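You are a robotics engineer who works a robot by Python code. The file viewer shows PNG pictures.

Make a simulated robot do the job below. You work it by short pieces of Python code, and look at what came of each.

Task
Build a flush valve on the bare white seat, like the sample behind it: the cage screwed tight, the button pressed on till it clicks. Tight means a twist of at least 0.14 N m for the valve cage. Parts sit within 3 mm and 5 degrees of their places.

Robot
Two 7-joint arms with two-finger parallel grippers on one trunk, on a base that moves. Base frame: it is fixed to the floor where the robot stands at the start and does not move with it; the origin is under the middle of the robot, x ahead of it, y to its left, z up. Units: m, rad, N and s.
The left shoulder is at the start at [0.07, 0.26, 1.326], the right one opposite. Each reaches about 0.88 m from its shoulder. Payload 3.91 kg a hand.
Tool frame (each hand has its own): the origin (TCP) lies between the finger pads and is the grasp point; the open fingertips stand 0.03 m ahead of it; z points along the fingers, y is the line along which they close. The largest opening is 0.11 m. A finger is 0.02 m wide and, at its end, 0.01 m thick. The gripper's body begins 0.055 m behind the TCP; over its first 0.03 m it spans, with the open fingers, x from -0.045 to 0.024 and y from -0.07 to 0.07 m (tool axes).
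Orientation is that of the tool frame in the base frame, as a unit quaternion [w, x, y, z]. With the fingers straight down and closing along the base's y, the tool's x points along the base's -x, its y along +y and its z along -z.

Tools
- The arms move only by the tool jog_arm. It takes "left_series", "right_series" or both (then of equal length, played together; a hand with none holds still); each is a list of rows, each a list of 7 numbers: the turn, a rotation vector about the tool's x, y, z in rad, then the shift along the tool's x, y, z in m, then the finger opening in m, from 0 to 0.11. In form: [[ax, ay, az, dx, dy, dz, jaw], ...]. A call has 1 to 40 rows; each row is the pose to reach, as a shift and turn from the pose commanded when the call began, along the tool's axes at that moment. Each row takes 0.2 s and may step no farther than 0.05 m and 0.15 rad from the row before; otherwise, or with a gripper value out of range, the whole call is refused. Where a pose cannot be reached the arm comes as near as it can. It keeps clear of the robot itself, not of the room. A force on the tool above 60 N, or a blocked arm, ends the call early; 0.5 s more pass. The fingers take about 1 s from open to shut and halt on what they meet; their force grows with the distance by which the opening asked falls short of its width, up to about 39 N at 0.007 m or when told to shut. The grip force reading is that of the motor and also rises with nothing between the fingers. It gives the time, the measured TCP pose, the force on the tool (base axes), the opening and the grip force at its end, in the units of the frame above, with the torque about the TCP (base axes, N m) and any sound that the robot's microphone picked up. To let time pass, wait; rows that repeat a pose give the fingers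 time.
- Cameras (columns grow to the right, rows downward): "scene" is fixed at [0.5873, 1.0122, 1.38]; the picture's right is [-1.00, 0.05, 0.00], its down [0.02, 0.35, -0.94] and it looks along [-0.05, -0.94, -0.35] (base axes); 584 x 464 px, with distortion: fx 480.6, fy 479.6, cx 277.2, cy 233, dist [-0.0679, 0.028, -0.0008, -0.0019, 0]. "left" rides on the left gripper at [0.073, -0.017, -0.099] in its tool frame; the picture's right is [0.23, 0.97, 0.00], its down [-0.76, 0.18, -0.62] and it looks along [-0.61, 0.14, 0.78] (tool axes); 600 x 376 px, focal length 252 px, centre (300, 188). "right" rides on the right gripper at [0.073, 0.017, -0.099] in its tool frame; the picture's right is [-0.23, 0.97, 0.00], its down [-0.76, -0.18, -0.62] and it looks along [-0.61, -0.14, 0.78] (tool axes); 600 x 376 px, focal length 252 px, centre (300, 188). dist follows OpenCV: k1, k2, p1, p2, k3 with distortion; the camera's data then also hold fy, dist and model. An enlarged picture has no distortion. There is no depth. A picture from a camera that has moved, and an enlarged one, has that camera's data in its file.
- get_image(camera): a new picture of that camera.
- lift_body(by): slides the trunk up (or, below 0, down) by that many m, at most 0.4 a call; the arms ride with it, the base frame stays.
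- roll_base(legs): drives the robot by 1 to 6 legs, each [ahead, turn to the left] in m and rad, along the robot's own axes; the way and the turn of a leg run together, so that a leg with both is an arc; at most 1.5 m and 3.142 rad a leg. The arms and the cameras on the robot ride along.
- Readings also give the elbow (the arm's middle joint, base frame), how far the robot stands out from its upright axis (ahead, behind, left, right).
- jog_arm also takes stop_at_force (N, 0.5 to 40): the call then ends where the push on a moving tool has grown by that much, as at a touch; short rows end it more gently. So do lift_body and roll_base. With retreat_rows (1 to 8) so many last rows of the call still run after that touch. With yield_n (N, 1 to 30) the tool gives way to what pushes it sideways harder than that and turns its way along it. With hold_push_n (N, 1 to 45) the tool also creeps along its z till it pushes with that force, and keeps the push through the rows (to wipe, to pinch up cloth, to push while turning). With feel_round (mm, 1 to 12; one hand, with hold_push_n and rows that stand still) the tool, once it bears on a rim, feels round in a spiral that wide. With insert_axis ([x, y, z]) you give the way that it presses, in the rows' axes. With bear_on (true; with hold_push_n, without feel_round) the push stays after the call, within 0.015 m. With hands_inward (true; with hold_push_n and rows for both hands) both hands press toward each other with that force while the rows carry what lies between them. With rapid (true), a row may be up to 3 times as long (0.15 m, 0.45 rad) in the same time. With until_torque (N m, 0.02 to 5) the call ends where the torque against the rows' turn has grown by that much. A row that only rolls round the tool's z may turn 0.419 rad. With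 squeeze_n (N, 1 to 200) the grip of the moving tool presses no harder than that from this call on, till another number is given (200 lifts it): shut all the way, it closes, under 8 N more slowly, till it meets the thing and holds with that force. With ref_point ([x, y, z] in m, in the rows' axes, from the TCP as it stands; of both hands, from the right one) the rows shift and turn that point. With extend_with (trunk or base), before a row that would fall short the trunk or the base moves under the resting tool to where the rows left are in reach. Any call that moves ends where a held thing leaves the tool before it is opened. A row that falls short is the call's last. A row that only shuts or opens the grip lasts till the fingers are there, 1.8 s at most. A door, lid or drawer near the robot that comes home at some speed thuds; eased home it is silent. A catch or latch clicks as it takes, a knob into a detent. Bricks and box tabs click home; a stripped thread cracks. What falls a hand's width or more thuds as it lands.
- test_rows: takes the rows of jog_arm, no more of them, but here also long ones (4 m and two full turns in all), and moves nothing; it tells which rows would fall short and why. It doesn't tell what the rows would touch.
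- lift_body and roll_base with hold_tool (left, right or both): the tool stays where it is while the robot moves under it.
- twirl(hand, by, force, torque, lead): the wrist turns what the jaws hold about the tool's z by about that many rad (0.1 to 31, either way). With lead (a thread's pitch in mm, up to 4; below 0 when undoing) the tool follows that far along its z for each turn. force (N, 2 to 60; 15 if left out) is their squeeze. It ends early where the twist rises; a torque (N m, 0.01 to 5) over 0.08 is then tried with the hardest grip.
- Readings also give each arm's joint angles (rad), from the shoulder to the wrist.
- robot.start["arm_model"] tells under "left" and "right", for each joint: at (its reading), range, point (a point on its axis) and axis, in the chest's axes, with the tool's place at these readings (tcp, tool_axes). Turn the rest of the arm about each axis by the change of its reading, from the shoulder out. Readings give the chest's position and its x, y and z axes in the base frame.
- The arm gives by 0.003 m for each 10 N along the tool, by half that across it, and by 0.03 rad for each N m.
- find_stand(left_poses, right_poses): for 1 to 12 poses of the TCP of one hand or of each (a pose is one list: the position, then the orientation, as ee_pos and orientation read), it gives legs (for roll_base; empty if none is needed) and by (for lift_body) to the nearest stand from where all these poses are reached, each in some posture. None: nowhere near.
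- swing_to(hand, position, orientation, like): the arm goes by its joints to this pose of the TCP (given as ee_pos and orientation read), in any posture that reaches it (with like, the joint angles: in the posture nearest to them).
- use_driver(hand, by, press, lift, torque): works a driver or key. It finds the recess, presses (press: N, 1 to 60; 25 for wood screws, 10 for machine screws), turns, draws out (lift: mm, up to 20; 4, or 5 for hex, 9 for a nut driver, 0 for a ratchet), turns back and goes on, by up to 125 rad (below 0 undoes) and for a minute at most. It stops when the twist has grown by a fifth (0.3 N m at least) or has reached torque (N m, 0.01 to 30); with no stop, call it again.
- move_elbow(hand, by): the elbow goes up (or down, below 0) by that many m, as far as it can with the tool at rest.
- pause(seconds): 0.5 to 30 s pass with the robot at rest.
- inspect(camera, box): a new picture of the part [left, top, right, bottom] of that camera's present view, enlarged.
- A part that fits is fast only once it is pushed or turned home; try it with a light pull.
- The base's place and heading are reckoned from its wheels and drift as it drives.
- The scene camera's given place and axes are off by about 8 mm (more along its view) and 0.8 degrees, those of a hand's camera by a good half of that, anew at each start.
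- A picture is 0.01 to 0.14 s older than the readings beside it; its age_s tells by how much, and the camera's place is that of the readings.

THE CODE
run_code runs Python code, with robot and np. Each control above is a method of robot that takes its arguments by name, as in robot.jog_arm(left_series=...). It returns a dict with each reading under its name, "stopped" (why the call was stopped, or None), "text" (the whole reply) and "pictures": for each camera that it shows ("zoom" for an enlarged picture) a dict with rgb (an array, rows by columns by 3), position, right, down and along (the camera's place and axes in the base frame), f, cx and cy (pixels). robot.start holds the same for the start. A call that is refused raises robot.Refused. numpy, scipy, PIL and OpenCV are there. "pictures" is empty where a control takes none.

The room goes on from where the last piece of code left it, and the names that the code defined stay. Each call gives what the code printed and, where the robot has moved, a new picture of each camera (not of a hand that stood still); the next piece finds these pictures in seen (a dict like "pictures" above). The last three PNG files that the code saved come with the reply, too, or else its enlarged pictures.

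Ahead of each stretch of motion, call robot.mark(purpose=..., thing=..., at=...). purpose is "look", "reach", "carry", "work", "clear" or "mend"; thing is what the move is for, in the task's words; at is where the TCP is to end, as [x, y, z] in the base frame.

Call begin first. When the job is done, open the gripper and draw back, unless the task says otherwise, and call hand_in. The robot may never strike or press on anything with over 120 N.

Request:
begin()

```text
The code runs in /workdir/runs/start0.
clock: 0.0
left_ee_pos: [0.3253, 0.5618, 1.1713]
left_orientation: [-0.001, 0.001, 1.0, 0.0]
left_ft_force: [0.3, 0.3, -0.5]
left_torque: [0.02, 0.01, 0.02]
left_opening: 0.1099
left_finger_force: 0.2
left_joint angles: [2.522, 0.267, 2.115, 2.108, 0.44, 0.44, 2.34]
left_elbow: [0.2941, 0.386, 1.6067]
right_ee_pos: [0.2946, -0.1149, 1.2693]
right_orientation: [0.001, 0.0, 1.0, 0.0]
right_ft_force: [-0.5, -0.8, -0.1]
right_torque: [0.01, 0.01, -0.04]
right_opening: 0.1102
right_finger_force: 0.0
right_joint angles: [2.194, 0.337, -1.33, 2.48, -1.306, 0.693, -2.398]
right_elbow: [0.3638, -0.3589, 1.5444]
trunk travel left (down, up): [-0.836, 0.104]
robot x, y, heading: [-0.0004, 0.0038, -0.004]
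stands out: [0.448, 0.284, 0.633, 0.434]
chest position: [0.0005, -0.0009, 1.3263]
chest axes: [[1.0, 0.0, -0.0001], [0.0, 1.0, -0.0001], [0.0001, 0.0001, 1.0]]
at 0 s; pictures: scene, right, left
```

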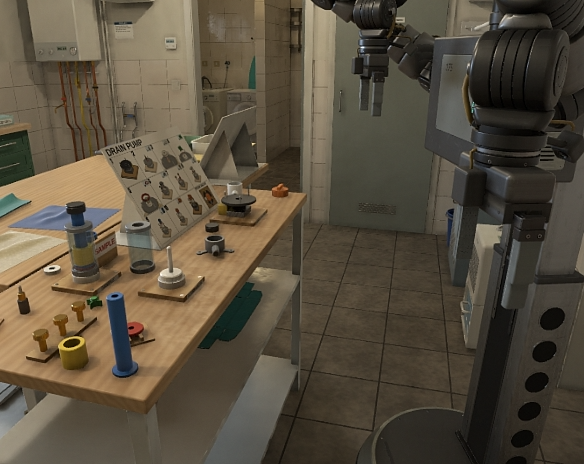

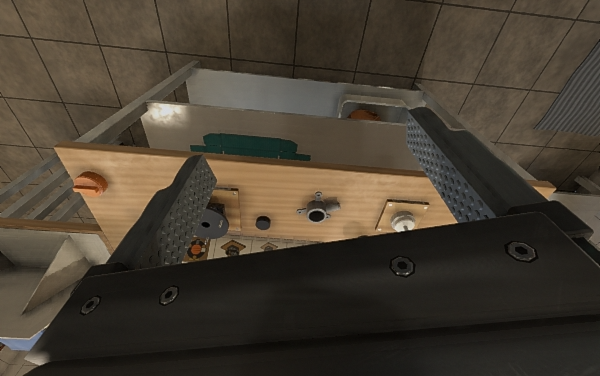

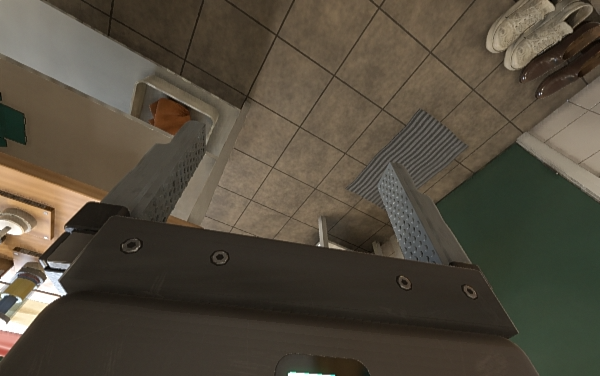

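```python
from PIL import Image
import json
print(robot.start.keys())
for k,v in robot.start['pictures'].items():
    print(k,{a:(b if a!='rgb' else b.shape) for a,b in v.items()})
print(robot.start['arm_model'])
def zoom(cam,box,name):
    r=robot.inspect(camera=cam,box=box)
    p=r['pictures']['zoom']
    Image.fromarray(p['rgb']).save(name)
    print({a:(b if a!='rgb' else b.shape) for a,b in p.items()})
    return p
z1=zoom('scene',[0,160,200,390],'z1.png')
z2=zoom('scene',[40,190,140,300],'z2.png')
z3=zoom('scene',[90,120,290,300],'z3.png')
```

```text
dict_keys(['stopped', 'text', 'clock', 'left_ee_pos', 'left_orientation', 'left_ft_force', 'left_torque', 'left_opening', 'left_finger_force', 'left_joint angles', 'left_elbow', 'right_ee_pos', 'right_orientation', 'right_ft_force', 'right_torque', 'right_opening', 'right_finger_force', 'right_joint angles', 'right_elbow', 'trunk travel left (down, up)', 'robot x, y, heading', 'stands out', 'chest position', 'chest axes', 'pictures', 'arm_model'])
scene {'position': array([0.5873, 1.0122, 1.38  ]), 'right': array([-0.9987,  0.0508,  0.    ]), 'down': array([ 0.0176,  0.346 , -0.9381]), 'along': array([-0.0476, -0.9369, -0.3465]), 'f': 480.6, 'cx': 277.2, 'cy': 233.0, 'fy': 479.6, 'dist': array([-0.0679,  0.028 , -0.0008, -0.0019,  0.    ]), 'model': 'radial', 'age_s': 0.036, 'rgb': (464, 584, 3)}
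right {'position': array([ 0.2223, -0.0973,  1.3682]), 'right': array([0.2276, 0.9737, 0.0014]), 'down': array([ 0.7618, -0.179 ,  0.6226]), 'along': array([ 0.6065, -0.1407, -0.7825]), 'f': 251.5, 'cx': 300.0, 'cy': 188.0, 'age_s': 0.029, 'rgb': (376, 600, 3)}
left {'position': array([0.2513, 0.5454, 1.2684]), 'right': array([-0.2274,  0.9738, -0.001 ]), 'down': array([0.762 , 0.1784, 0.6225]), 'along': array([ 0.6064,  0.1409, -0.7826]), 'f': 251.5, 'cx': 300.0, 'cy': 188.0, 'age_s': 0.037, 'rgb': (376, 600, 3)}
{'left': {'at': [2.5213, 0.26721, 2.11586, 2.10853, 0.44017, 0.43982, 2.34049], 'range': [[-1.15192, 2.96706], [-0.40143, 2.56563], [-2.56563, 2.56563], [0.03491, 2.51327], [-1.46608, 1.46608], [-2.00713, 2.00713], [-3.00197, 3.00197]], 'point': [[0.0698, 0.1876, 0.0001], [0.0698, 0.26, 0.0001], [0.1335, 0.29, 0.0892], [0.291, 0.3854, 0.2821], [0.3018, 0.5386, 0.1053], [0.3248, 0.5623, 0.0352], [0.3248, 0.5623, -0.0198]], 'axis': [[0.0, -1.0, -0.0001], [-0.8138, -0.0001, 0.5812], [-0.5606, -0.2639, -0.7849], [-0.7754, 0.5001, 0.3856], [-0.6304, -0.6491, -0.4258], [-0.7174, 0.6967, 0.0001], [0.0001, 0.0, 1.0]], 'slides': [False, False, False, False, False, False, False], 'tcp': [0.3248, 0.5623, -0.1548], 'tool_axes': [[-1.0, 0.0011, 0.0001], [0.0011, 1.0, 0.0], [-0.0001, 0.0, -1.0]]}, 'right': {'at': [2.19458, 0.3365, -1.33064, 2.47941, -1.30498, 0.6922, -2.39773], 'range': [[-1.15192, 2.96706], [-0.40143, 2.56563], [-2.56563, 2.56563], [0.03491, 2.51327], [-1.46608, 1.46608], [-2.00713, 2.00713], [-3.00197, 3.00197]], 'point': [[0.0698, -0.1879, 0.0001], [0.0698, -0.2603, 0.0001], [0.1568, -0.2978, 0.0627], [0.3634, -0.3569, 0.2205], [0.2581, -0.1495, 0.1937], [0.2946, -0.1159, 0.1341], [0.2946, -0.1158, 0.0791]], 'axis': [[0.0, -1.0, -0.0001], [0.5843, 0.0001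, -0.8116], [0.766, -0.3303, 0.5515], [-0.6313, -0.2246, 0.7423], [0.5667, 0.5199, 0.6392], [-0.6767, 0.7362, 0.0011], [0.0001, 0.0016, -1.0]], 'slides': [False, False, False, False, False, False, False], 'tcp': [0.2946, -0.1156, -0.0559], 'tool_axes': [[-1.0, 0.0006, -0.0001], [0.0006, 1.0, 0.0016], [0.0001, 0.0016, -1.0]]}}
{'position': array([0.5873, 1.0122, 1.38  ]), 'right': array([-0.9987,  0.0508,  0.    ]), 'down': array([ 0.0176,  0.346 , -0.9381]), 'along': array([-0.0476, -0.9369, -0.3465]), 'f': 941.9, 'cx': 626.8, 'cy': 145.7, 'age_s': 0.036, 'rgb': (462, 584, 3)}
{'position': array([0.5873, 1.0122, 1.38  ]), 'right': array([-0.9987,  0.0508,  0.    ]), 'down': array([ 0.0176,  0.346 , -0.9381]), 'along': array([-0.0476, -0.9369, -0.3465]), 'f': 1985.2, 'cx': 1072.8, 'cy': 179.9, 'age_s': 0.036, 'rgb': (462, 584, 3)}
{'position': array([0.5873, 1.0122, 1.38  ]), 'right': array([-0.9987,  0.0508,  0.    ]), 'down': array([ 0.0176,  0.346 , -0.9381]), 'along': array([-0.0476, -0.9369, -0.3465]), 'f': 1218.5, 'cx': 515.2, 'cy': 290.0, 'age_s': 0.036, 'rgb': (462, 584, 3)}
at 0 s; pictures: z1.png, z2.png, z3.png
```

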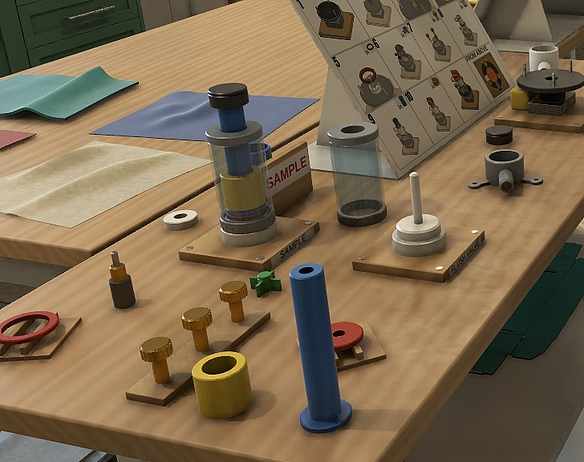

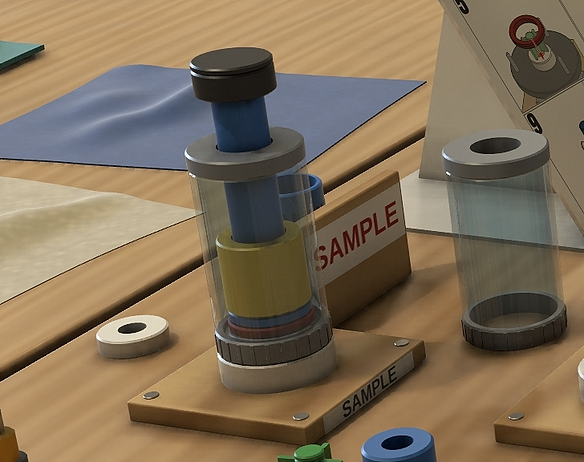

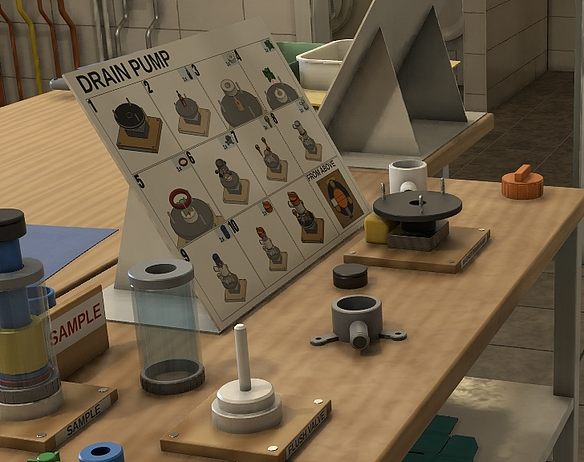

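```python
z1=zoom('scene',[55,195,115,250],'z1.png')
z2=zoom('scene',[55,240,115,295],'z2.png')
z3=zoom('scene',[85,285,175,385],'z3.png')
```

```text
{'position': array([0.5873, 1.0122, 1.38  ]), 'right': array([-0.9987,  0.0508,  0.    ]), 'down': array([ 0.0176,  0.346 , -0.9381]), 'along': array([-0.0476, -0.9369, -0.3465]), 'f': 3979.9, 'cx': 1897.5, 'cy': 318.6, 'age_s': 0.036, 'rgb': (462, 584, 3)}
{'position': array([0.5873, 1.0122, 1.38  ]), 'right': array([-0.9987,  0.0508,  0.    ]), 'down': array([ 0.0176,  0.346 , -0.9381]), 'along': array([-0.0476, -0.9369, -0.3465]), 'f': 3973.6, 'cx': 1895.7, 'cy': -59.0, 'age_s': 0.036, 'rgb': (462, 584, 3)}
{'position': array([0.5873, 1.0122, 1.38  ]), 'right': array([-0.9987,  0.0508,  0.    ]), 'down': array([ 0.0176,  0.346 , -0.9381]), 'along': array([-0.0476, -0.9369, -0.3465]), 'f': 2167.4, 'cx': 962.4, 'cy': -235.9, 'age_s': 0.036, 'rgb': (462, 584, 3)}
at 0 s; pictures: z1.png, z2.png, z3.png
```

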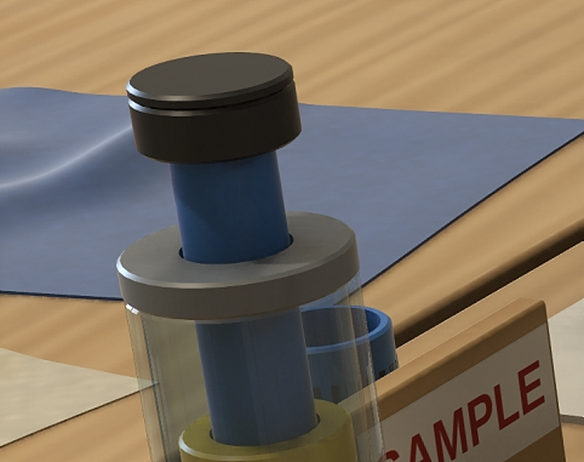

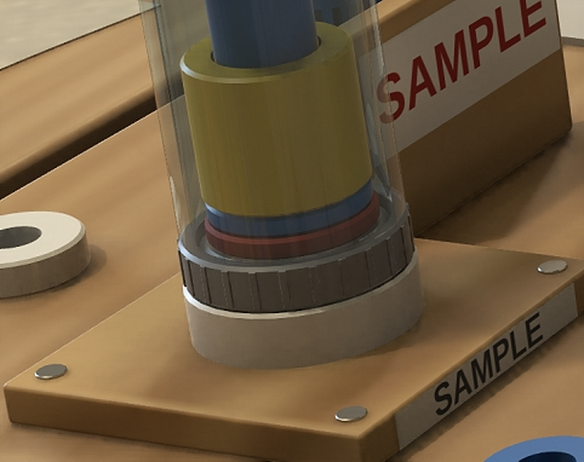

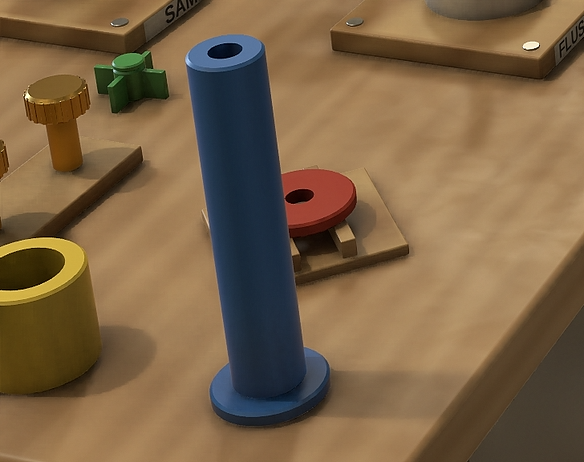

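```python
z4=zoom('scene',[135,240,210,305],'z4.png')
z5=zoom('scene',[105,215,175,280],'z5.png')
z6=zoom('scene',[185,180,275,260],'z6.png')
```

```text
{'position': array([0.5873, 1.0122, 1.38  ]), 'right': array([-0.9987,  0.0508,  0.    ]), 'down': array([ 0.0176,  0.346 , -0.9381]), 'along': array([-0.0476, -0.9369, -0.3465]), 'f': 3383.1, 'cx': 1031.7, 'cy': -49.6, 'age_s': 0.036, 'rgb': (462, 584, 3)}
{'position': array([0.5873, 1.0122, 1.38  ]), 'right': array([-0.9987,  0.0508,  0.    ]), 'down': array([ 0.0176,  0.346 , -0.9381]), 'along': array([-0.0476, -0.9369, -0.3465]), 'f': 3383.1, 'cx': 1262.4, 'cy': 127.3, 'age_s': 0.036, 'rgb': (462, 584, 3)}
{'position': array([0.5873, 1.0122, 1.38  ]), 'right': array([-0.9987,  0.0508,  0.    ]), 'down': array([ 0.0176,  0.346 , -0.9381]), 'along': array([-0.0476, -0.9369, -0.3465]), 'f': 2762.0, 'cx': 563.6, 'cy': 305.9, 'age_s': 0.036, 'rgb': (462, 584, 3)}
at 0 s; pictures: z4.png, z5.png, z6.png
```

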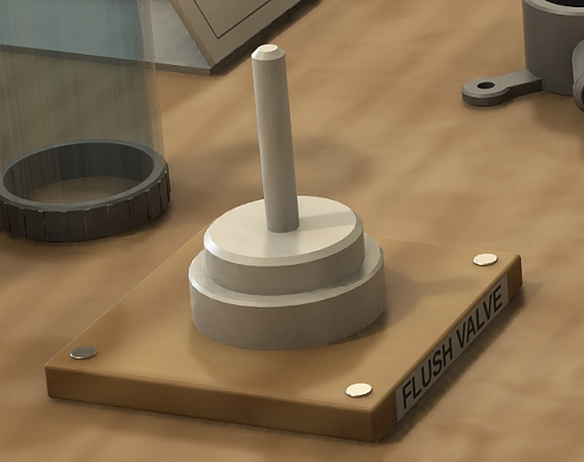

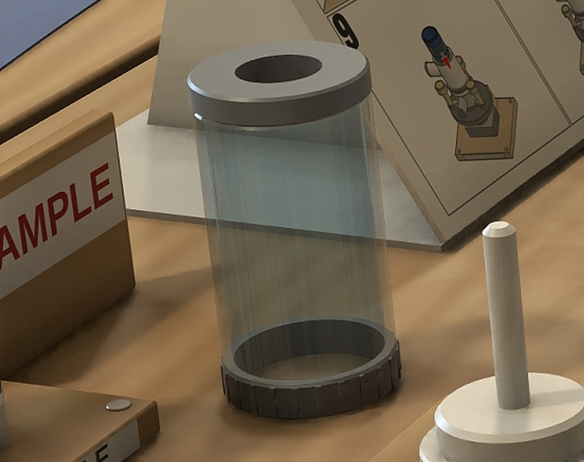

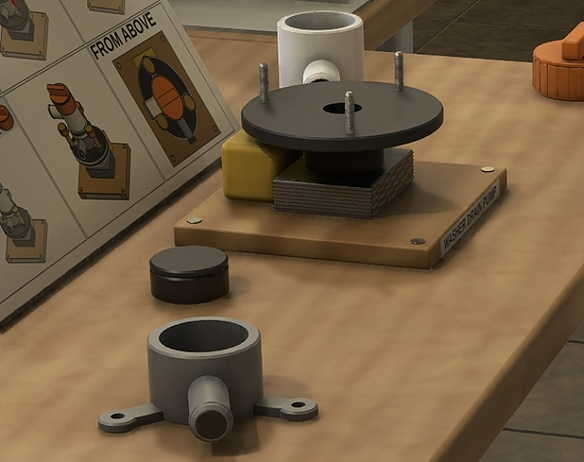

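```python
z7=zoom('right',[350,170,460,250],'z7.png')
z8=zoom('right',[230,170,350,250],'z8.png')
z9=zoom('left',[0,180,120,330],'z9.png')
```

```text
{'position': array([ 0.2223, -0.0973,  1.3682]), 'right': array([0.2276, 0.9737, 0.0014]), 'down': array([ 0.7618, -0.179 ,  0.6226]), 'along': array([ 0.6065, -0.1407, -0.7825]), 'f': 1182.0, 'cx': -193.5, 'cy': 84.6, 'age_s': 0.029, 'rgb': (376, 600, 3)}
{'position': array([ 0.2223, -0.0973,  1.3682]), 'right': array([0.2276, 0.9737, 0.0014]), 'down': array([ 0.7618, -0.179 ,  0.6226]), 'along': array([ 0.6065, -0.1407, -0.7825]), 'f': 1182.0, 'cx': 347.0, 'cy': 84.6, 'age_s': 0.029, 'rgb': (376, 600, 3)}
{'position': array([0.2513, 0.5454, 1.2684]), 'right': array([-0.2274,  0.9738, -0.001 ]), 'down': array([0.762 , 0.1784, 0.6225]), 'along': array([ 0.6064,  0.1409, -0.7826]), 'f': 630.4, 'cx': 752.0, 'cy': 20.1, 'age_s': 0.037, 'rgb': (376, 600, 3)}
at 0 s; pictures: z7.png, z8.png, z9.png
```

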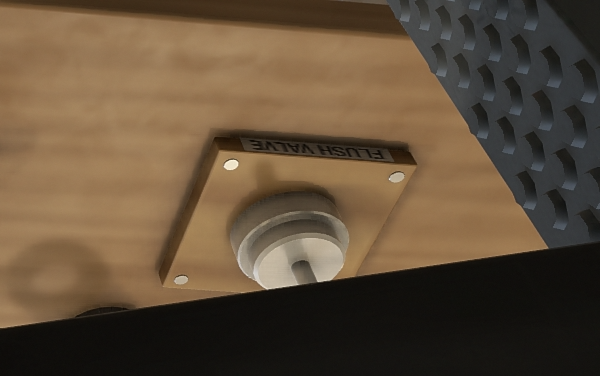

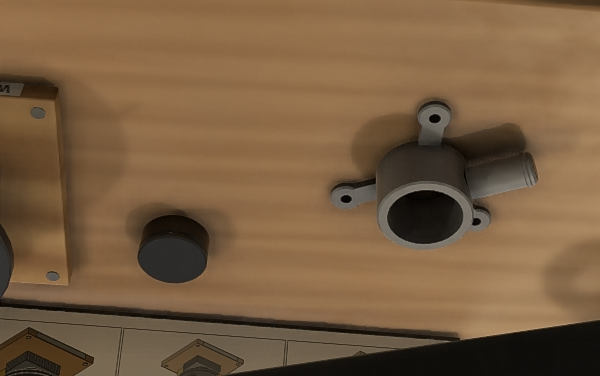

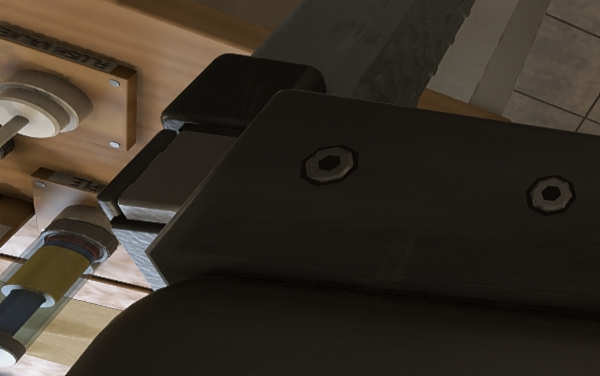

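```python
np.set_printoptions(precision=4,suppress=True)
def ray(p,uv):
    d=np.array(p['along'])+np.array(p['right'])*(uv[0]-p['cx'])/p['f']+np.array(p['down'])*(uv[1]-p['cy'])/p.get('fy',p['f'])
    return np.array(p['position']),d/np.linalg.norm(d)
def tri(*obs):
    A=np.zeros((3,3));b=np.zeros(3);rs=[]
    for p,uv in obs:
        o,d=ray(p,uv);M=np.eye(3)-np.outer(d,d);A+=M;b+=M@o;rs.append((o,M))
    x=np.linalg.solve(A,b)
    return x,[round(float(np.linalg.norm(M@(x-o))),4) for o,M in rs]
def onz(p,uv,z):
    o,d=ray(p,uv);return o+d*(z-o[2])/d[2]
def proj(p,X):
    v=np.array(X)-p['position'];z=v@p['along']
    return np.stack([p['cx']+p['f']*(v@p['right'])/z,p['cy']+p.get('fy',p['f'])*(v@p['down'])/z],-1)
print(tri((z4,(358,390)),(z7,(396,177)),(z9,(115,84))))
print(tri((z7,(396,177)),(z9,(115,84))))
print(tri((z4,(358,390)),(z7,(396,177))))
print(tri((z4,(484,260)),(z7,(231,164))))
print(tri((z4,(82,352)),(z9,(115,145))))
print('pin base',tri((z4,(284,227)),(z7,(301,267))))
print('button top',tri((z6,(189,259)),(z8,(172,258))))
print('housing top',tri((z6,(204,335)),(z8,(424,215))))
print('housing ear',tri((z6,(298,405)),(z8,(435,118))))
print('drain screw',tri((z6,(418,241)),(z8,(38,113))),tri((z6,(194,221)),(z8,(53,275))))
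```

```text
(array([0.7315, 0.1136, 0.8999]), [0.0154, 0.0082, 0.0074])
(array([0.726 , 0.1165, 0.8947]), [0.0002, 0.0002])
(array([0.7324, 0.1131, 0.9041]), [0.0117, 0.0117])
(array([0.7036, 0.0258, 0.9036]), [0.0125, 0.0125])
(array([0.8278, 0.0722, 0.8955]), [0.0108, 0.0108])
pin base (array([0.7618, 0.0557, 0.9308]), [0.0112, 0.0112])
button top (array([ 0.6999, -0.3129,  0.9067]), [0.015, 0.015])
housing top (array([ 0.6811, -0.162 ,  0.9237]), [0.0142, 0.0142])
housing ear (array([ 0.6384, -0.1465,  0.8958]), [0.0139, 0.0139])
drain screw (array([ 0.5829, -0.3476,  0.9034]), [0.0152, 0.0152]) (array([ 0.7033, -0.3887,  0.9014]), [0.0153, 0.0153])
at 0 s; pictures: none, as the robot has not moved
```

```python
from scipy.optimize import least_squares
from scipy.spatial.transform import Rotation as Rot
def adj(p,x):
    q=dict(p);R=Rot.from_rotvec(x[3:6]).as_matrix()
    q['position']=np.array(p['position'])+x[:3]
    for k in('right','down','along'):q[k]=R@np.array(p[k])
    return q
obs=[[('s',z4,(358,390)),('r',z7,(396,177)),('l',z9,(115,84))],
[('s',z4,(484,260)),('r',z7,(231,164))],
[('s',z4,(82,352)),('l',z9,(115,145))],
[('s',z6,(418,241)),('r',z8,(38,113))],
[('s',z6,(194,221)),('r',z8,(53,275))],
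[('s',z4,(284,227)),('r',z7,(301,267))],
[('s',z6,(189,259)),('r',z8,(172,258))],
[('s',z6,(204,335)),('r',z8,(424,215))],
[('s',z6,(298,405)),('r',z8,(435,118))]]
def res(x):
    c={'s':x[:6],'r':x[6:12],'l':x[12:18]};P=x[18:].reshape(-1,3);r=[]
    for X,o in zip(P,obs):
        for k,p,uv in o:
            r+=list((proj(adj(p,c[k]),X)-uv)/2.0)
    r+=list(x[:3]/0.008)+list(x[3:6]/0.012)
    for k in 'rl': r+=list(c[k][:3]/0.004)+list(c[k][3:]/0.007)
    r+=list((P[:5,2]-P[:5,2].mean())/0.0005)
    return np.array(r)
x0=np.r_[np.zeros(18),np.concatenate([tri(*[(p,uv) for k,p,uv in o])[0] for o in obs])]
s=least_squares(res,x0);print(s.cost,s.x[:18].reshape(3,6));print(s.x[18:].reshape(-1,3))
SC=s.x[:6]
S=lambda p:adj(p,SC)
zt=s.x[18:].reshape(-1,3)[:5,2].mean()-0.0125
print('table',zt)
print('tube foot',onz(S(z3),(270,388),zt+0.002))
print('washer',onz(S(z3),(298,197),zt+0.02))
print('float',onz(S(z3),(27,268),zt+0.04))
print('cage',onz(S(z5),(313,382),zt))
print('sample',onz(S(z2),(303,322),zt+0.012))
sc=robot.start['pictures']['scene']
for uv in [(146,402),(307,195),(0,371)]: print('table corner',onz(S(sc),uv,zt))
```

```text
2.6160209619717745 [[-0.0037  0.0042 -0.0044  0.008   0.0032 -0.0134]
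 [ 0.0013  0.0001  0.0001 -0.002  -0.0014  0.0014]
 [-0.0004 -0.0011  0.001  -0.0027 -0.0013 -0.0018]]
[[ 0.7238  0.1146  0.8986]
 [ 0.6942  0.0278  0.8985]
 [ 0.8101  0.0847  0.8985]
 [ 0.5707 -0.3424  0.8985]
 [ 0.6887 -0.3814  0.8985]
 [ 0.7517  0.0571  0.9258]
 [ 0.6864 -0.3073  0.9031]
 [ 0.6696 -0.1588  0.9192]
 [ 0.6278 -0.1434  0.8906]]
table 0.8860203821262289
tube foot [0.7891 0.3506 0.888 ]
washer [0.799  0.2513 0.906 ]
float [0.8771 0.3264 0.926 ]
cage [ 0.8372 -0.0485  0.886 ]
sample [0.9492 0.0231 0.898 ]
table corner [0.7395 0.4251 0.886 ]
table corner [ 0.3652 -0.6611  0.886 ]
table corner [0.9909 0.3358 0.886 ]
at 0 s; pictures: none, as the robot has not moved
```

```python
za=zoom('scene',[110,310,165,355],'za.png')
zb=zoom('scene',[330,0,440,120],'zb.png')
zc=zoom('scene',[440,120,584,320],'zc.png')
```

```text
{'position': array([0.5873, 1.0122, 1.38  ]), 'right': array([-0.9987,  0.0508,  0.    ]), 'down': array([ 0.0176,  0.346 , -0.9381]), 'along': array([-0.0476, -0.9369, -0.3465]), 'f': 4822.9, 'cx': 1704.6, 'cy': -778.7, 'age_s': 0.036, 'rgb': (462, 584, 3)}
{'position': array([0.5873, 1.0122, 1.38  ]), 'right': array([-0.9987,  0.0508,  0.    ]), 'down': array([ 0.0176,  0.346 , -0.9381]), 'along': array([-0.0476, -0.9369, -0.3465]), 'f': 1779.7, 'cx': -115.0, 'cy': 883.0, 'age_s': 0.036, 'rgb': (462, 584, 3)}
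{'position': array([0.5873, 1.0122, 1.38  ]), 'right': array([-0.9987,  0.0508,  0.    ]), 'down': array([ 0.0176,  0.346 , -0.9381]), 'along': array([-0.0476, -0.9369, -0.3465]), 'f': 1076.8, 'cx': -132.7, 'cy': 260.5, 'age_s': 0.036, 'rgb': (462, 584, 3)}
at 0 s; pictures: za.png, zb.png, zc.png
```

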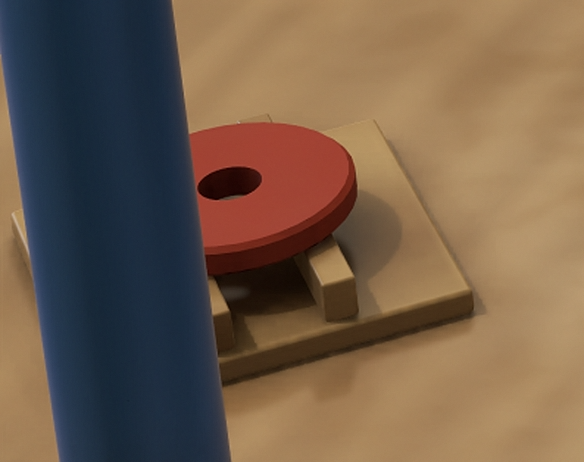

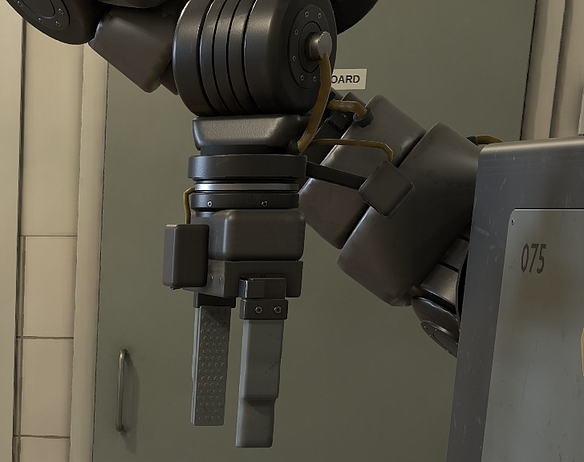

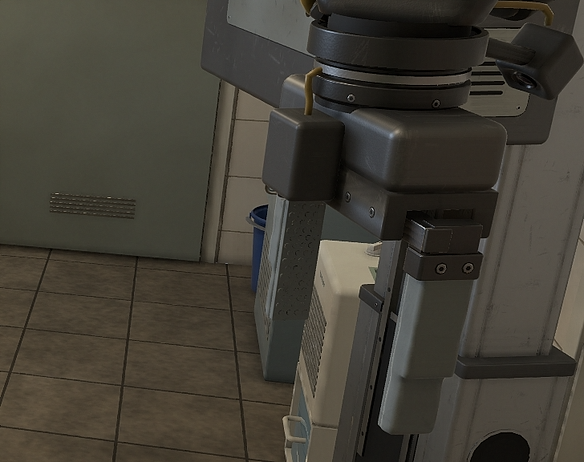

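```python
def hgt(p,uv,xy):
    o,d=ray(p,uv);t=((np.array(xy)-o[:2])@d[:2])/(d[:2]@d[:2]);return o+t*d
def dia(p,a,b,X):
    o,d1=ray(p,a);o,d2=ray(p,b)
    n1=np.array([-d1[1],d1[0]]);n1/=np.linalg.norm(n1);n2=np.array([-d2[1],d2[0]]);n2/=np.linalg.norm(n2)
    v=np.array(X[:2])-o[:2];return abs(v@n1-v@n2)
seat=(0.7517,0.0571)
print('pin top',hgt(S(z4),(268,48),seat)[2]-zt,'seat top',hgt(S(z4),(284,227),seat)[2]-zt,'pin d',dia(S(z4),(258,120),(291,120),seat),'boss d',dia(S(z4),(204,245),(363,228),seat),'base d',dia(S(z4),(189,280),(384,260),seat),'shoulder',hgt(S(z4),(287,265),seat)[2]-zt)
tube=(0.7891,0.3506)
print('tube top',hgt(S(z3),(225,51),tube)-[0,0,zt],'d',dia(S(z3),(205,200),(283,200),tube),'flange',dia(S(z3),(210,392),(330,378),tube),'bore',dia(S(z3),(208,53),(242,49),tube))
w=(0.799,0.2513)
print('washer d',2*dia(S(za),(230,183),(357,180),w),'hole',dia(S(za),(198,187),(262,178),w))
print([onz(S(za),uv,zt+0.004) for uv in[(471,291),(375,120),(13,212)]])
smp=(0.9492,0.0231)
print('sample: top',hgt(S(z1),(210,76),smp)[2]-zt,'cage top',hgt(S(z1),(237,247),smp)[2]-zt,'button d',dia(S(z1),(130,120),(299,110),smp),'cage d',dia(S(z1),(119,275),(358,250),smp),'float d',dia(S(z2),(190,130),(362,110),smp),'float top',hgt(S(z2),(265,50),smp)[2]-zt)
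cg=(0.8372,-0.0485)
print('cage top',hgt(S(z5),(279,69),cg)[2]-zt,'d',dia(S(z5),(188,85),(370,70),cg),'hole',dia(S(z5),(235,72),(323,67),cg),'ring',dia(S(z5),(220,372),(401,355),cg),'ring in',dia(S(z5),(235,358),(385,348),cg))
bt=(0.6864,-0.3073)
print('button',hgt(S(z6),(189,259),bt)[2]-zt,dia(S(z6),(150,280),(229,278),bt))
AM=robot.start['arm_model']
def fk(hand,q):
    m=AM[hand];R=np.eye(3);t=np.zeros(3);pts=[]
    for i in range(7):
        pts.append(R@np.array(m['point'][i])+t)
        Ri=Rot.from_rotvec(np.array(m['axis'][i])*(q[i]-m['at'][i])).as_matrix();p=np.array(m['point'][i])
        t=R@(p-Ri@p)+t;R=R@Ri
    return R@np.array(m['tcp'])+t,R@np.array(m['tool_axes']).T,np.array(pts)
R0=np.diag([-1.,1,-1])
def Ry(deg): return Rot.from_euler('z',deg,degrees=True).as_matrix()@R0
def q_of(R):
    x=Rot.from_matrix(R).as_quat();return [x[3],x[0],x[1],x[2]]
def R_of(q): return Rot.from_quat([q[1],q[2],q[3],q[0]]).as_matrix()
def ik(hand,P,R,q0,wq=0.01):
    rg=np.array(AM[hand]['range'])
    def f(q):
        p,r,_=fk(hand,q);return np.r_[(p-P)*3,Rot.from_matrix(r@R.T).as_rotvec(),wq*(q-q0)]
    s=least_squares(f,np.clip(q0,rg[:,0]+1e-3,rg[:,1]-1e-3),bounds=(rg[:,0],rg[:,1]));return s.x,np.linalg.norm(s.fun[:6])
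ch=np.array([0.25,0,1.326])
for nm,P in [('washer',(0.799,0.2513,0.93)),('tube',(0.789,0.35,1.03)),('float',(0.877,0.326,0.93)),('seat',(0.752,0.057,0.96)),('seat hi',(0.752,0.057,1.15))]:
    for yaw in (0,-90):
        q,e=ik('left',np.array(P)-ch,Ry(yaw),np.array(AM['left']['at'])+[0,0,0,0,0,0,np.radians(yaw)]);print(nm,yaw,q,round(e,4))
for nm,P in [('cage',(0.837,-0.05,1.0)),('button',(0.686,-0.307,0.92)),('seat',(0.752,0.057,1.03)),('seat hi',(0.752,0.057,1.22))]:
    for yaw in (0,90):
        q,e=ik('right',np.array(P)-ch,Ry(yaw),np.array(AM['right']['at'])+[0,0,0,0,0,0,-np.radians(yaw)]);print(nm,yaw,q,round(e,4))
```

```text
pin top 0.09926227359858975 seat top 0.03950656934355656 pin d 0.009777272176338704 boss d 0.04814576171117448 base d 0.0592483526613529 shoulder 0.02651392781590034
tube top [0.7894 0.3507 0.1387] d 0.025326766347309827 flange 0.041008783545585265 bore 0.010906930334626128
washer d 0.04359261342553579 hole 0.011039004958268123
[array([0.7549, 0.2636, 0.89  ]), array([0.7832, 0.2038, 0.89  ]), array([0.8434, 0.2324, 0.89  ])]
sample: top 0.1878434416600674 cage top 0.14165851814206043 button d 0.039772590045405995 cage d 0.057431100307441724 float d 0.04242371910937133 float top 0.09122798636655693
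cage top 0.11318775499728351 d 0.05766869026876651 hole 0.027794714123513586 ring 0.05931875969982651 ring in 0.048970646586680794
button 0.01717768906546613 0.039679820563721324
washer 0 [ 1.8379 -0.1998  2.5656  1.8342  0.7155 -0.0434  3.002 ] 0.3168
washer -90 [ 1.7735 -0.3491  2.5656  1.586   0.6446  0.1781  1.9174] 0.0002
tube 0 [ 2.0556 -0.0776  2.5656  1.8245  0.5905  0.2389  3.002 ] 0.1273
tube -90 [ 2.0192 -0.1398  2.5656  1.7355  0.6048  0.3099  1.6224] 0.0002
float 0 [ 1.805  -0.0434  2.5656  1.5255  0.6374  0.1729  3.002 ] 0.3256
float -90 [ 1.686  -0.0996  2.5656  1.1743  0.6538  0.4386  1.9098] 0.0004
seat 0 [ 1.8651 -0.4014  2.5656  2.0604  0.9893 -0.2452  3.002 ] 0.5707
seat -90 [ 1.4451 -0.4014  2.3199  0.4413  1.2997  0.6827  3.002 ] 0.3521
seat hi 0 [ 2.3406 -0.4014  2.5656  2.2254  0.9876  0.1153  3.002 ] 0.5816
seat hi -90 [ 1.9749 -0.4014  2.5656  0.8468  1.4661  0.8468  2.9399] 0.3627
cage 0 [ 1.91   -0.1709 -2.5656  1.409  -0.5482  0.4511 -3.002 ] 0.0711
cage 90 [ 1.7537 -0.4014 -2.5172  2.5133 -1.4661 -0.9622 -3.002 ] 0.9206
button 0 [ 1.7957  0.3552 -2.5656  2.15   -0.795  -0.3108 -3.002 ] 0.2393
button 90 [ 1.522  -0.274  -2.5656  2.5133 -1.4661 -0.7844 -3.002 ] 0.735
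seat 0 [ 1.8605 -0.2538 -2.188   1.4199 -0.9192  0.3742 -3.002 ] 0.0004
seat 90 [ 1.8257 -0.4014 -2.0642  2.5133 -1.4661 -0.5979 -3.002 ] 0.8296
seat hi 0 [ 2.2581 -0.2176 -2.1123  1.4361 -0.9447  0.7521 -3.002 ] 0.0005
seat hi 90 [ 2.1084 -0.3344 -1.5865  2.5133 -1.4661 -0.1166 -3.002 ] 0.8953
at 0 s; pictures: none, as the robot has not moved
```

```python
def rodr(a,t):
    a=np.array(a,float);a/=np.linalg.norm(a);K=np.array([[0,-a[2],a[1]],[a[2],0,-a[0]],[-a[1],a[0],0]]);return np.eye(3)+np.sin(t)*K+(1-np.cos(t))*K@K
def fkj(hand,q):
    m=AM[hand];R=np.eye(3);t=np.zeros(3);pts=[];ax=[]
    for i in range(7):
        p=np.array(m['point'][i]);pts.append(R@p+t);ax.append(R@np.array(m['axis'][i]))
        Ri=rodr(m['axis'][i],q[i]-m['at'][i]);t=R@(p-Ri@p)+t;R=R@Ri
    P=R@np.array(m['tcp'])+t;pts=np.array(pts);ax=np.array(ax)
    return P,R@np.array(m['tool_axes']).T,pts,np.r_[np.cross(ax,P-pts).T,ax.T]
def ik2(hand,P,R,q0,n=80,k=0.15):
    rg=np.array(AM[hand]['range']);mid=rg.mean(1);hw=(rg[:,1]-rg[:,0])/2;q=np.array(q0,float)
    for i in range(n):
        p,r,pts,J=fkj(hand,q);e=np.r_[P-p,Rot.from_matrix(R@r.T).as_rotvec()]
        Ji=J.T@np.linalg.inv(J@J.T+1e-4*np.eye(6));dq=Ji@e
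        if i<n-6: dq+=(np.eye(7)-Ji@J)@(-k*3*((q-mid)/hw)**5/hw)
        dq*=min(1,0.3/(np.abs(dq).max()+1e-9));q=np.clip(q+dq,rg[:,0],rg[:,1])
    return q,np.linalg.norm(e),np.min(np.minimum(q-rg[:,0],rg[:,1]-q)),pts[3]
rng=np.random.default_rng(0)
def sols(hand,P,R,N=14):
    rg=np.array(AM[hand]['range']);out=[]
    for i in range(N):
        q0=AM[hand]['at'] if i==0 else rng.uniform(rg[:,0],rg[:,1])
        q,e,m,el=ik2(hand,P,R,q0)
        if e<1e-3 and all(np.abs(q-o[0]).max()>0.5 for o in out): out.append((q,m,el,i))
    return out
np.set_printoptions(precision=2)
for nm,P in [('washer',(0.799,0.2513,0.93)),('seat',(0.752,0.057,0.96)),('seat hi',(0.752,0.057,1.15))]:
    for yaw in (60,30,0,-30,-65,-120):
        for q,m,el,i in sols('left',np.array(P)-ch,Ry(yaw)): print(nm,yaw,q,round(m,2),el+ch,i)
np.set_printoptions(precision=4)
```

```text
washer 60 [ 1.59  0.47 -2.12  1.53 -1.03  0.04 -2.6 ] 0.4 [0.67 0.41 1.32] 6
washer 0 [ 1.5   0.5  -1.95  1.5  -1.16 -0.03  2.58] 0.31 [0.66 0.42 1.29] 5
washer -30 [ 1.53  0.49 -2.    1.51 -1.12 -0.01  2.07] 0.34 [0.67 0.41 1.3 ] 3
washer -65 [ 1.75 -0.38  2.49  1.58  0.72  0.16  2.39] 0.02 [0.68 0.14 1.36] 0
washer -65 [ 1.54  0.49 -2.02  1.52 -1.11 -0.    1.47] 0.36 [0.67 0.41 1.3 ] 3
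washer -120 [ 1.54  0.49 -2.03  1.52 -1.1  -0.    0.51] 0.36 [0.67 0.41 1.3 ] 3
seat 60 [ 1.64  0.07 -2.08  1.59 -1.07  0.06 -2.15] 0.4 [0.7  0.26 1.34] 11
seat 30 [ 1.67  0.05 -2.13  1.6  -1.01  0.08 -2.65] 0.36 [0.7  0.25 1.35] 11
seat -30 [ 1.59  0.09 -2.    1.57 -1.15  0.02  2.53] 0.32 [0.7  0.26 1.32] 4
seat -65 [ 1.62  0.08 -2.04  1.58 -1.11  0.04  1.94] 0.36 [0.7  0.26 1.33] 2
seat -120 [ 1.62  0.07 -2.05  1.58 -1.09  0.05  0.99] 0.37 [0.7  0.26 1.33] 3
seat hi 30 [ 2.11  0.08 -2.09  1.75 -1.01  0.45 -2.54] 0.45 [0.65 0.26 1.51] 13
seat hi -30 [ 2.05  0.1  -2.    1.73 -1.13  0.41  2.66] 0.34 [0.66 0.27 1.49] 3
seat hi -65 [ 2.07  0.09 -2.03  1.74 -1.09  0.43  2.07] 0.38 [0.66 0.27 1.5 ] 1
seat hi -120 [ 2.08  0.09 -2.05  1.74 -1.07  0.43  1.11] 0.4 [0.66 0.27 1.5 ] 3
at 0 s; pictures: none, as the robot has not moved
```

```python
import time
U=np.array([0.9455,-0.3256]);V=np.array([0.3256,0.9455])
pts={'washer':(0.799,0.2513,0.93),'tube':(0.789,0.35,1.03),'float':(0.877,0.326,0.935),'floathi':(0.86,0.30,1.1),'seat':(0.752,0.057,0.96),'seathi':(0.752,0.057,1.21),'cage':(0.837,-0.05,1.0),'cagehi':(0.837,-0.05,1.2),'button':(0.686,-0.307,0.92)}
def margins(hand,st,dz=0):
    bx,by,h=st;Rz=Rot.from_euler('z',-h,degrees=True).as_matrix();out={}
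    rg=np.array(AM[hand]['range']);mid=rg.mean(1);hw=(rg[:,1]-rg[:,0])/2
    for k,P in pts.items():
        Pr=Rz@(np.array(P)-[bx,by,1.326+dz]);q=np.array(AM[hand]['at'])
        for i in range(40):
            p,r,pp,J=fkj(hand,q);e=np.r_[Pr-p,np.cross(r[:,2],[0,0,-1])[:2]];J=J[:5,:6]
            Ji=J.T@np.linalg.inv(J@J.T+1e-4*np.eye(5));dq=Ji@e
            if i<36: dq+=(np.eye(6)-Ji@J)@(-0.25*((q-mid)/hw)**7/hw)[:6]
            dq*=min(1,0.3/(np.abs(dq).max()+1e-9));q[:6]+=dq
        m=np.minimum(q-rg[:,0],rg[:,1]-q)[:6]
        out[k]=(round(float(m.min()),2) if np.linalg.norm(e)<2e-3 else -9,int(m.argmin())+1)
    return out
t=time.time()
for st in [(0.22,-0.1,-45),(0.22,-0.1,-60),(0.25,-0.03,-60),(0.25,-0.03,-75),(0.2,-0.18,-50),(0.25,-0.03,-45)]:
    print('L',st,round(np.array(st[:2])@U,3),list(margins('left',st).values()))
for st in [(0.3,0.15,30),(0.3,0.15,45),(0.33,0.25,20),(0.33,0.25,35),(0.36,0.33,10),(0.27,0.08,50)]:
    print('R',st,round(np.array(st[:2])@U,3),list(margins('right',st).values()))
print(time.time()-t)
```

```text
L (0.22, -0.1, -45) 0.241 [(0.35, 3), (0.64, 1), (0.37, 3), (0.6, 1), (0.23, 4), (0.09, 4), (0.4, 3), (0.32, 2), (-0.18, 3)]
L (0.22, -0.1, -60) 0.241 [(0.66, 1), (0.32, 5), (0.64, 1), (0.39, 5), (0.19, 4), (0.04, 4), (0.36, 4), (0.29, 4), (0.05, 2)]
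L (0.25, -0.03, -60) 0.246 [(0.47, 4), (0.46, 5), (0.66, 1), (0.52, 5), (0.06, 4), (-0.1, 4), (0.3, 4), (0.22, 4), (-0.06, 3)]
L (0.25, -0.03, -75) 0.246 [(0.47, 5), (-0.72, 1), (0.32, 5), (0.12, 1), (0.08, 4), (-0.08, 4), (0.22, 4), (0.15, 4), (0.13, 2)]
L (0.2, -0.18, -50) 0.248 [(0.67, 3), (0.44, 5), (0.63, 1), (0.48, 1), (0.33, 4), (0.2, 4), (0.43, 3), (0.42, 4), (0.03, 2)]
L (0.25, -0.03, -45) 0.246 [(0.29, 3), (0.45, 4), (0.34, 3), (0.52, 4), (0.14, 4), (-0.0, 4), (0.22, 2), (0.18, 2), (-0.28, 3)]
R (0.3, 0.15, 30) 0.235 [(0.36, 5), (0.36, 5), (0.34, 5), (0.34, 5), (0.16, 4), (-0.0, 4), (0.19, 5), (0.03, 5), (0.41, 4)]
R (0.3, 0.15, 45) 0.235 [(0.33, 5), (0.34, 5), (0.34, 5), (0.29, 5), (-0.02, 4), (-0.25, 4), (0.18, 5), (0.11, 4), (-2.1, 4)]
R (0.33, 0.25, 20) 0.231 [(0.35, 5), (0.37, 5), (0.35, 5), (0.36, 5), (0.13, 4), (-0.04, 4), (0.19, 5), (0.02, 5), (0.51, 3)]
R (0.33, 0.25, 35) 0.231 [(0.32, 5), (0.35, 5), (0.34, 5), (0.31, 5), (-0.04, 4), (-0.29, 4), (0.19, 5), (0.17, 4), (-2.28, 4)]
R (0.36, 0.33, 10) 0.233 [(0.35, 5), (0.38, 5), (0.36, 5), (0.37, 5), (0.16, 4), (-0.0, 4), (0.22, 5), (0.06, 5), (0.53, 5)]
R (0.27, 0.08, 50) 0.229 [(0.34, 5), (0.33, 5), (0.34, 5), (0.28, 5), (0.08, 4), (-0.11, 4), (0.12, 5), (-0.59, 5), (-2.0, 4)]
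0.9629957675933838
at 0 s; pictures: none, as the robot has not moved
```

```python
res_=[]
for bx in (0.1,0.15,0.2,0.25):
  for by in (0.0,0.08,0.16,0.24):
    for h in (0,15,30,45):
        m=margins('right',(bx,by,h));v=[a for a,b in m.values()];res_.append((min(v),'R',bx,by,h,list(m.values())))
res_.sort(key=lambda a:-a[0])
for r in res_[:14]:print(r)
res_=[]
for bx in (0.1,0.15,0.2):
  for by in (0.0,-0.1,-0.2,-0.3):
    for h in (-35,-45,-55,-65):
        m=margins('left',(bx,by,h));v=[a for a,b in m.values()];res_.append((min(v),'L',bx,by,h,list(m.values())))
res_.sort(key=lambda a:-a[0])
for r in res_[:6]:print(r)
```

```text
(0.15, 'R', 0.25, 0.08, 30, [(0.35, 5), (0.32, 5), (0.2, 3), (0.3, 5), (0.32, 5), (0.28, 5), (0.26, 5), (0.15, 5), (0.36, 4)])
(0.15, 'R', 0.25, 0.24, 15, [(0.35, 5), (0.35, 5), (0.31, 5), (0.33, 5), (0.32, 5), (0.24, 5), (0.27, 5), (0.15, 5), (0.46, 5)])
(0.06, 'R', 0.2, 0.16, 30, [(0.35, 5), (0.33, 5), (0.31, 5), (0.29, 5), (0.3, 5), (0.18, 5), (0.23, 5), (0.06, 5), (0.56, 5)])
(0.03, 'R', 0.25, 0.16, 30, [(0.35, 5), (0.35, 5), (0.33, 5), (0.32, 5), (0.29, 5), (0.17, 4), (0.21, 5), (0.03, 5), (0.52, 3)])
(-0.01, 'R', 0.15, 0.24, 30, [(0.34, 5), (0.32, 5), (0.31, 5), (0.27, 5), (0.28, 5), (0.08, 5), (0.21, 5), (-0.01, 3), (0.54, 5)])
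(-0.03, 'R', 0.2, 0.24, 15, [(0.34, 5), (0.32, 5), (-0.03, 3), (0.29, 5), (0.32, 5), (0.24, 5), (0.28, 5), (0.16, 5), (0.41, 5)])
(-0.06, 'R', 0.2, 0.24, 30, [(0.34, 5), (0.33, 5), (0.33, 5), (0.29, 5), (0.26, 5), (0.06, 5), (0.18, 5), (-0.06, 3), (0.49, 3)])
(-0.1, 'R', 0.15, 0.08, 45, [(0.34, 5), (0.3, 5), (0.13, 3), (0.25, 5), (0.27, 5), (0.08, 5), (0.16, 5), (-0.1, 3), (0.46, 3)])
(-0.12, 'R', 0.25, 0.24, 30, [(0.34, 5), (0.35, 5), (0.34, 5), (0.31, 5), (0.25, 5), (0.05, 5), (0.14, 5), (-0.12, 3), (0.46, 3)])
(-0.13, 'R', 0.2, 0.08, 45, [(0.34, 5), (0.32, 5), (0.31, 5), (0.27, 5), (0.27, 5), (0.09, 5), (0.13, 5), (-0.13, 5), (0.41, 3)])
(-0.13, 'R', 0.25, 0.16, 15, [(0.34, 5), (0.15, 2), (-0.13, 3), (0.23, 2), (0.34, 5), (0.31, 5), (0.3, 5), (0.22, 5), (0.41, 5)])
(-0.17, 'R', 0.2, 0.0, 45, [(0.34, 5), (0.29, 5), (-0.17, 3), (0.26, 5), (0.3, 5), (0.2, 5), (0.21, 5), (0.04, 5), (0.33, 4)])
(-0.21, 'R', 0.1, 0.16, 45, [(0.33, 5), (0.29, 5), (0.2, 3), (0.22, 5), (0.25, 5), (-0.06, 3), (0.15, 5), (-0.21, 3), (0.43, 3)])
(-0.24, 'R', 0.15, 0.16, 30, [(0.34, 5), (0.3, 5), (-0.24, 3), (0.26, 5), (0.3, 5), (0.17, 5), (0.25, 5), (0.08, 5), (0.52, 5)])
(0.24, 'L', 0.1, 0.0, -65, [(0.63, 3), (0.47, 5), (0.63, 1), (0.47, 1), (0.38, 3), (0.4, 4), (0.44, 3), (0.61, 1), (0.24, 2)])
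(0.15, 'L', 0.1, -0.1, -55, [(0.48, 3), (0.53, 5), (0.35, 3), (0.46, 1), (0.38, 3), (0.47, 4), (0.44, 3), (0.62, 3), (0.15, 2)])
(0.14, 'L', 0.15, 0.0, -65, [(0.68, 1), (0.46, 5), (0.65, 1), (0.48, 5), (0.35, 4), (0.22, 4), (0.44, 3), (0.57, 4), (0.14, 2)])
(0.12, 'L', 0.2, -0.2, -55, [(0.65, 1), (0.13, 5), (0.5, 5), (0.27, 5), (0.36, 4), (0.24, 4), (0.45, 3), (0.4, 4), (0.12, 2)])
(0.11, 'L', 0.1, 0.0, -55, [(0.32, 3), (0.64, 1), (0.23, 3), (0.59, 1), (0.4, 3), (0.45, 4), (0.43, 3), (0.51, 3), (0.11, 2)])
(0.11, 'L', 0.2, -0.1, -65, [(0.64, 1), (0.11, 5), (0.46, 5), (0.25, 5), (0.25, 4), (0.11, 4), (0.41, 4), (0.34, 4), (0.14, 2)])
at 0 s; pictures: none, as the robot has not moved
```

```python
za=zoom('scene',[330,330,584,464],'za.png')
zb=zoom('right',[40,40,340,230],'zb.png')
zc=zoom('scene',[100,180,340,464],'zc.png')
```

```text
{'position': array([0.5873, 1.0122, 1.38  ]), 'right': array([-0.9987,  0.0508,  0.    ]), 'down': array([ 0.0176,  0.346 , -0.9381]), 'along': array([-0.0476, -0.9369, -0.3465]), 'f': 1054.9, 'cx': -116.6, 'cy': -93.5, 'age_s': 0.036, 'rgb': (462, 584, 3)}
{'position': array([ 0.2223, -0.0973,  1.3682]), 'right': array([0.2276, 0.9737, 0.0014]), 'down': array([ 0.7618, -0.179 ,  0.6226]), 'along': array([ 0.6065, -0.1407, -0.7825]), 'f': 497.7, 'cx': 517.7, 'cy': 292.9, 'age_s': 0.029, 'rgb': (376, 600, 3)}
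{'position': array([0.5873, 1.0122, 1.38  ]), 'right': array([-0.9987,  0.0508,  0.    ]), 'down': array([ 0.0176,  0.346 , -0.9381]), 'along': array([-0.0476, -0.9369, -0.3465]), 'f': 765.4, 'cx': 384.7, 'cy': 85.1, 'age_s': 0.036, 'rgb': (462, 584, 3)}
at 0 s; pictures: za.png, zb.png, zc.png
```

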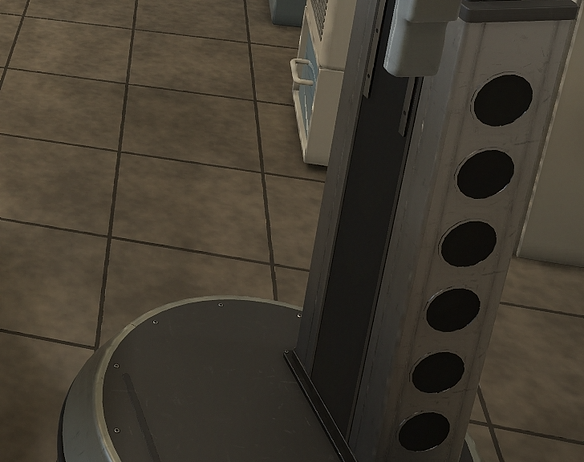

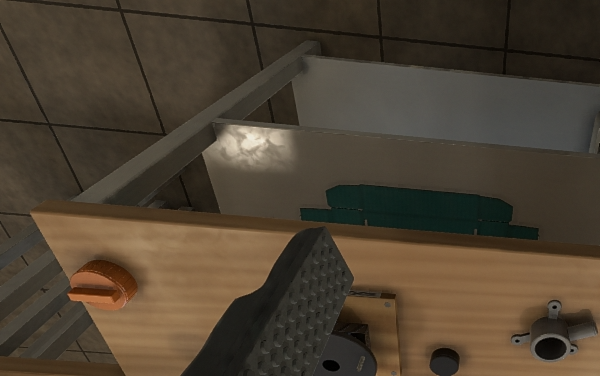

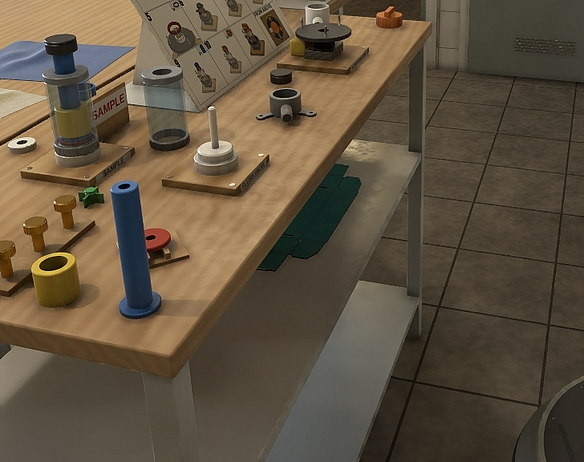

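```python
last=robot.start
def pose(r=None):
    r=r or last;return np.array(r['right_ee_pos']),R_of(r['right_orientation'])
def row(P0,R0_,P,R,jaw): return [float(a) for a in np.r_[Rot.from_matrix(R0_.T@R).as_rotvec(),R0_.T@(np.array(P)-P0),jaw]]
def emu(st,seq):
    Rz=Rot.from_euler('z',-st[2],degrees=True).as_matrix();P0,Rc=pose()
    rows=[row(P0,Rc,Rz@(np.array(P)-[st[0],st[1],0]),Rz@Ry(y),0.08) for P,y in seq]
    print(robot.test_rows(right_series=rows)['text'])
st=(0.27,0.125,28.6)
print(margins('right',st),margins('right',st,0.08))
emu(st,[((0.76,0.22,1.1),-35),((0.799,0.251,0.925),-35),((0.79,0.22,1.03),-35),((0.752,0.057,1.03),-35),((0.752,0.057,0.955),-35),((0.752,0.057,1.06),-35),((0.789,0.35,1.09),-35),((0.789,0.35,1.0),-35),((0.752,0.057,1.13),-35),((0.877,0.326,1.03),-35),((0.877,0.326,0.93),-35),((0.84,0.25,1.1),-35),((0.752,0.057,1.13),-35),((0.837,-0.05,1.08),-35),((0.837,-0.05,1.0),-35),((0.837,-0.05,1.2),-35),((0.752,0.057,1.21),-35),((0.752,0.057,1.03),-35)])
emu(st,[((0.752,0.057,1.12),-60),((0.686,-0.307,1.1),-90),((0.686,-0.307,0.92),-90),((0.686,-0.307,0.92),-199)])
```

```text
{'washer': (0.36, 5), 'tube': (0.34, 5), 'float': (0.32, 5), 'floathi': (0.33, 5), 'seat': (0.31, 5), 'seathi': (0.16, 4), 'cage': (0.24, 5), 'cagehi': (0.11, 5), 'button': (0.41, 4)} {'washer': (0.37, 5), 'tube': (0.34, 5), 'float': (0.32, 2), 'floathi': (0.33, 5), 'seat': (0.35, 5), 'seathi': (0.13, 4), 'cage': (0.32, 5), 'cagehi': (0.15, 5), 'button': (0.58, 4)}
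every row is in reach
right hand would fall short: row 2, 3, 4 (row 2: joint 3, 4 at its end (1 is at the shoulder); short by 0.289 m and 0.419 rad; another posture of the arm reaches the last pose; with extend_with the robot looks for a place from which the rows are in reach)
at 0 s; pictures: scene
```

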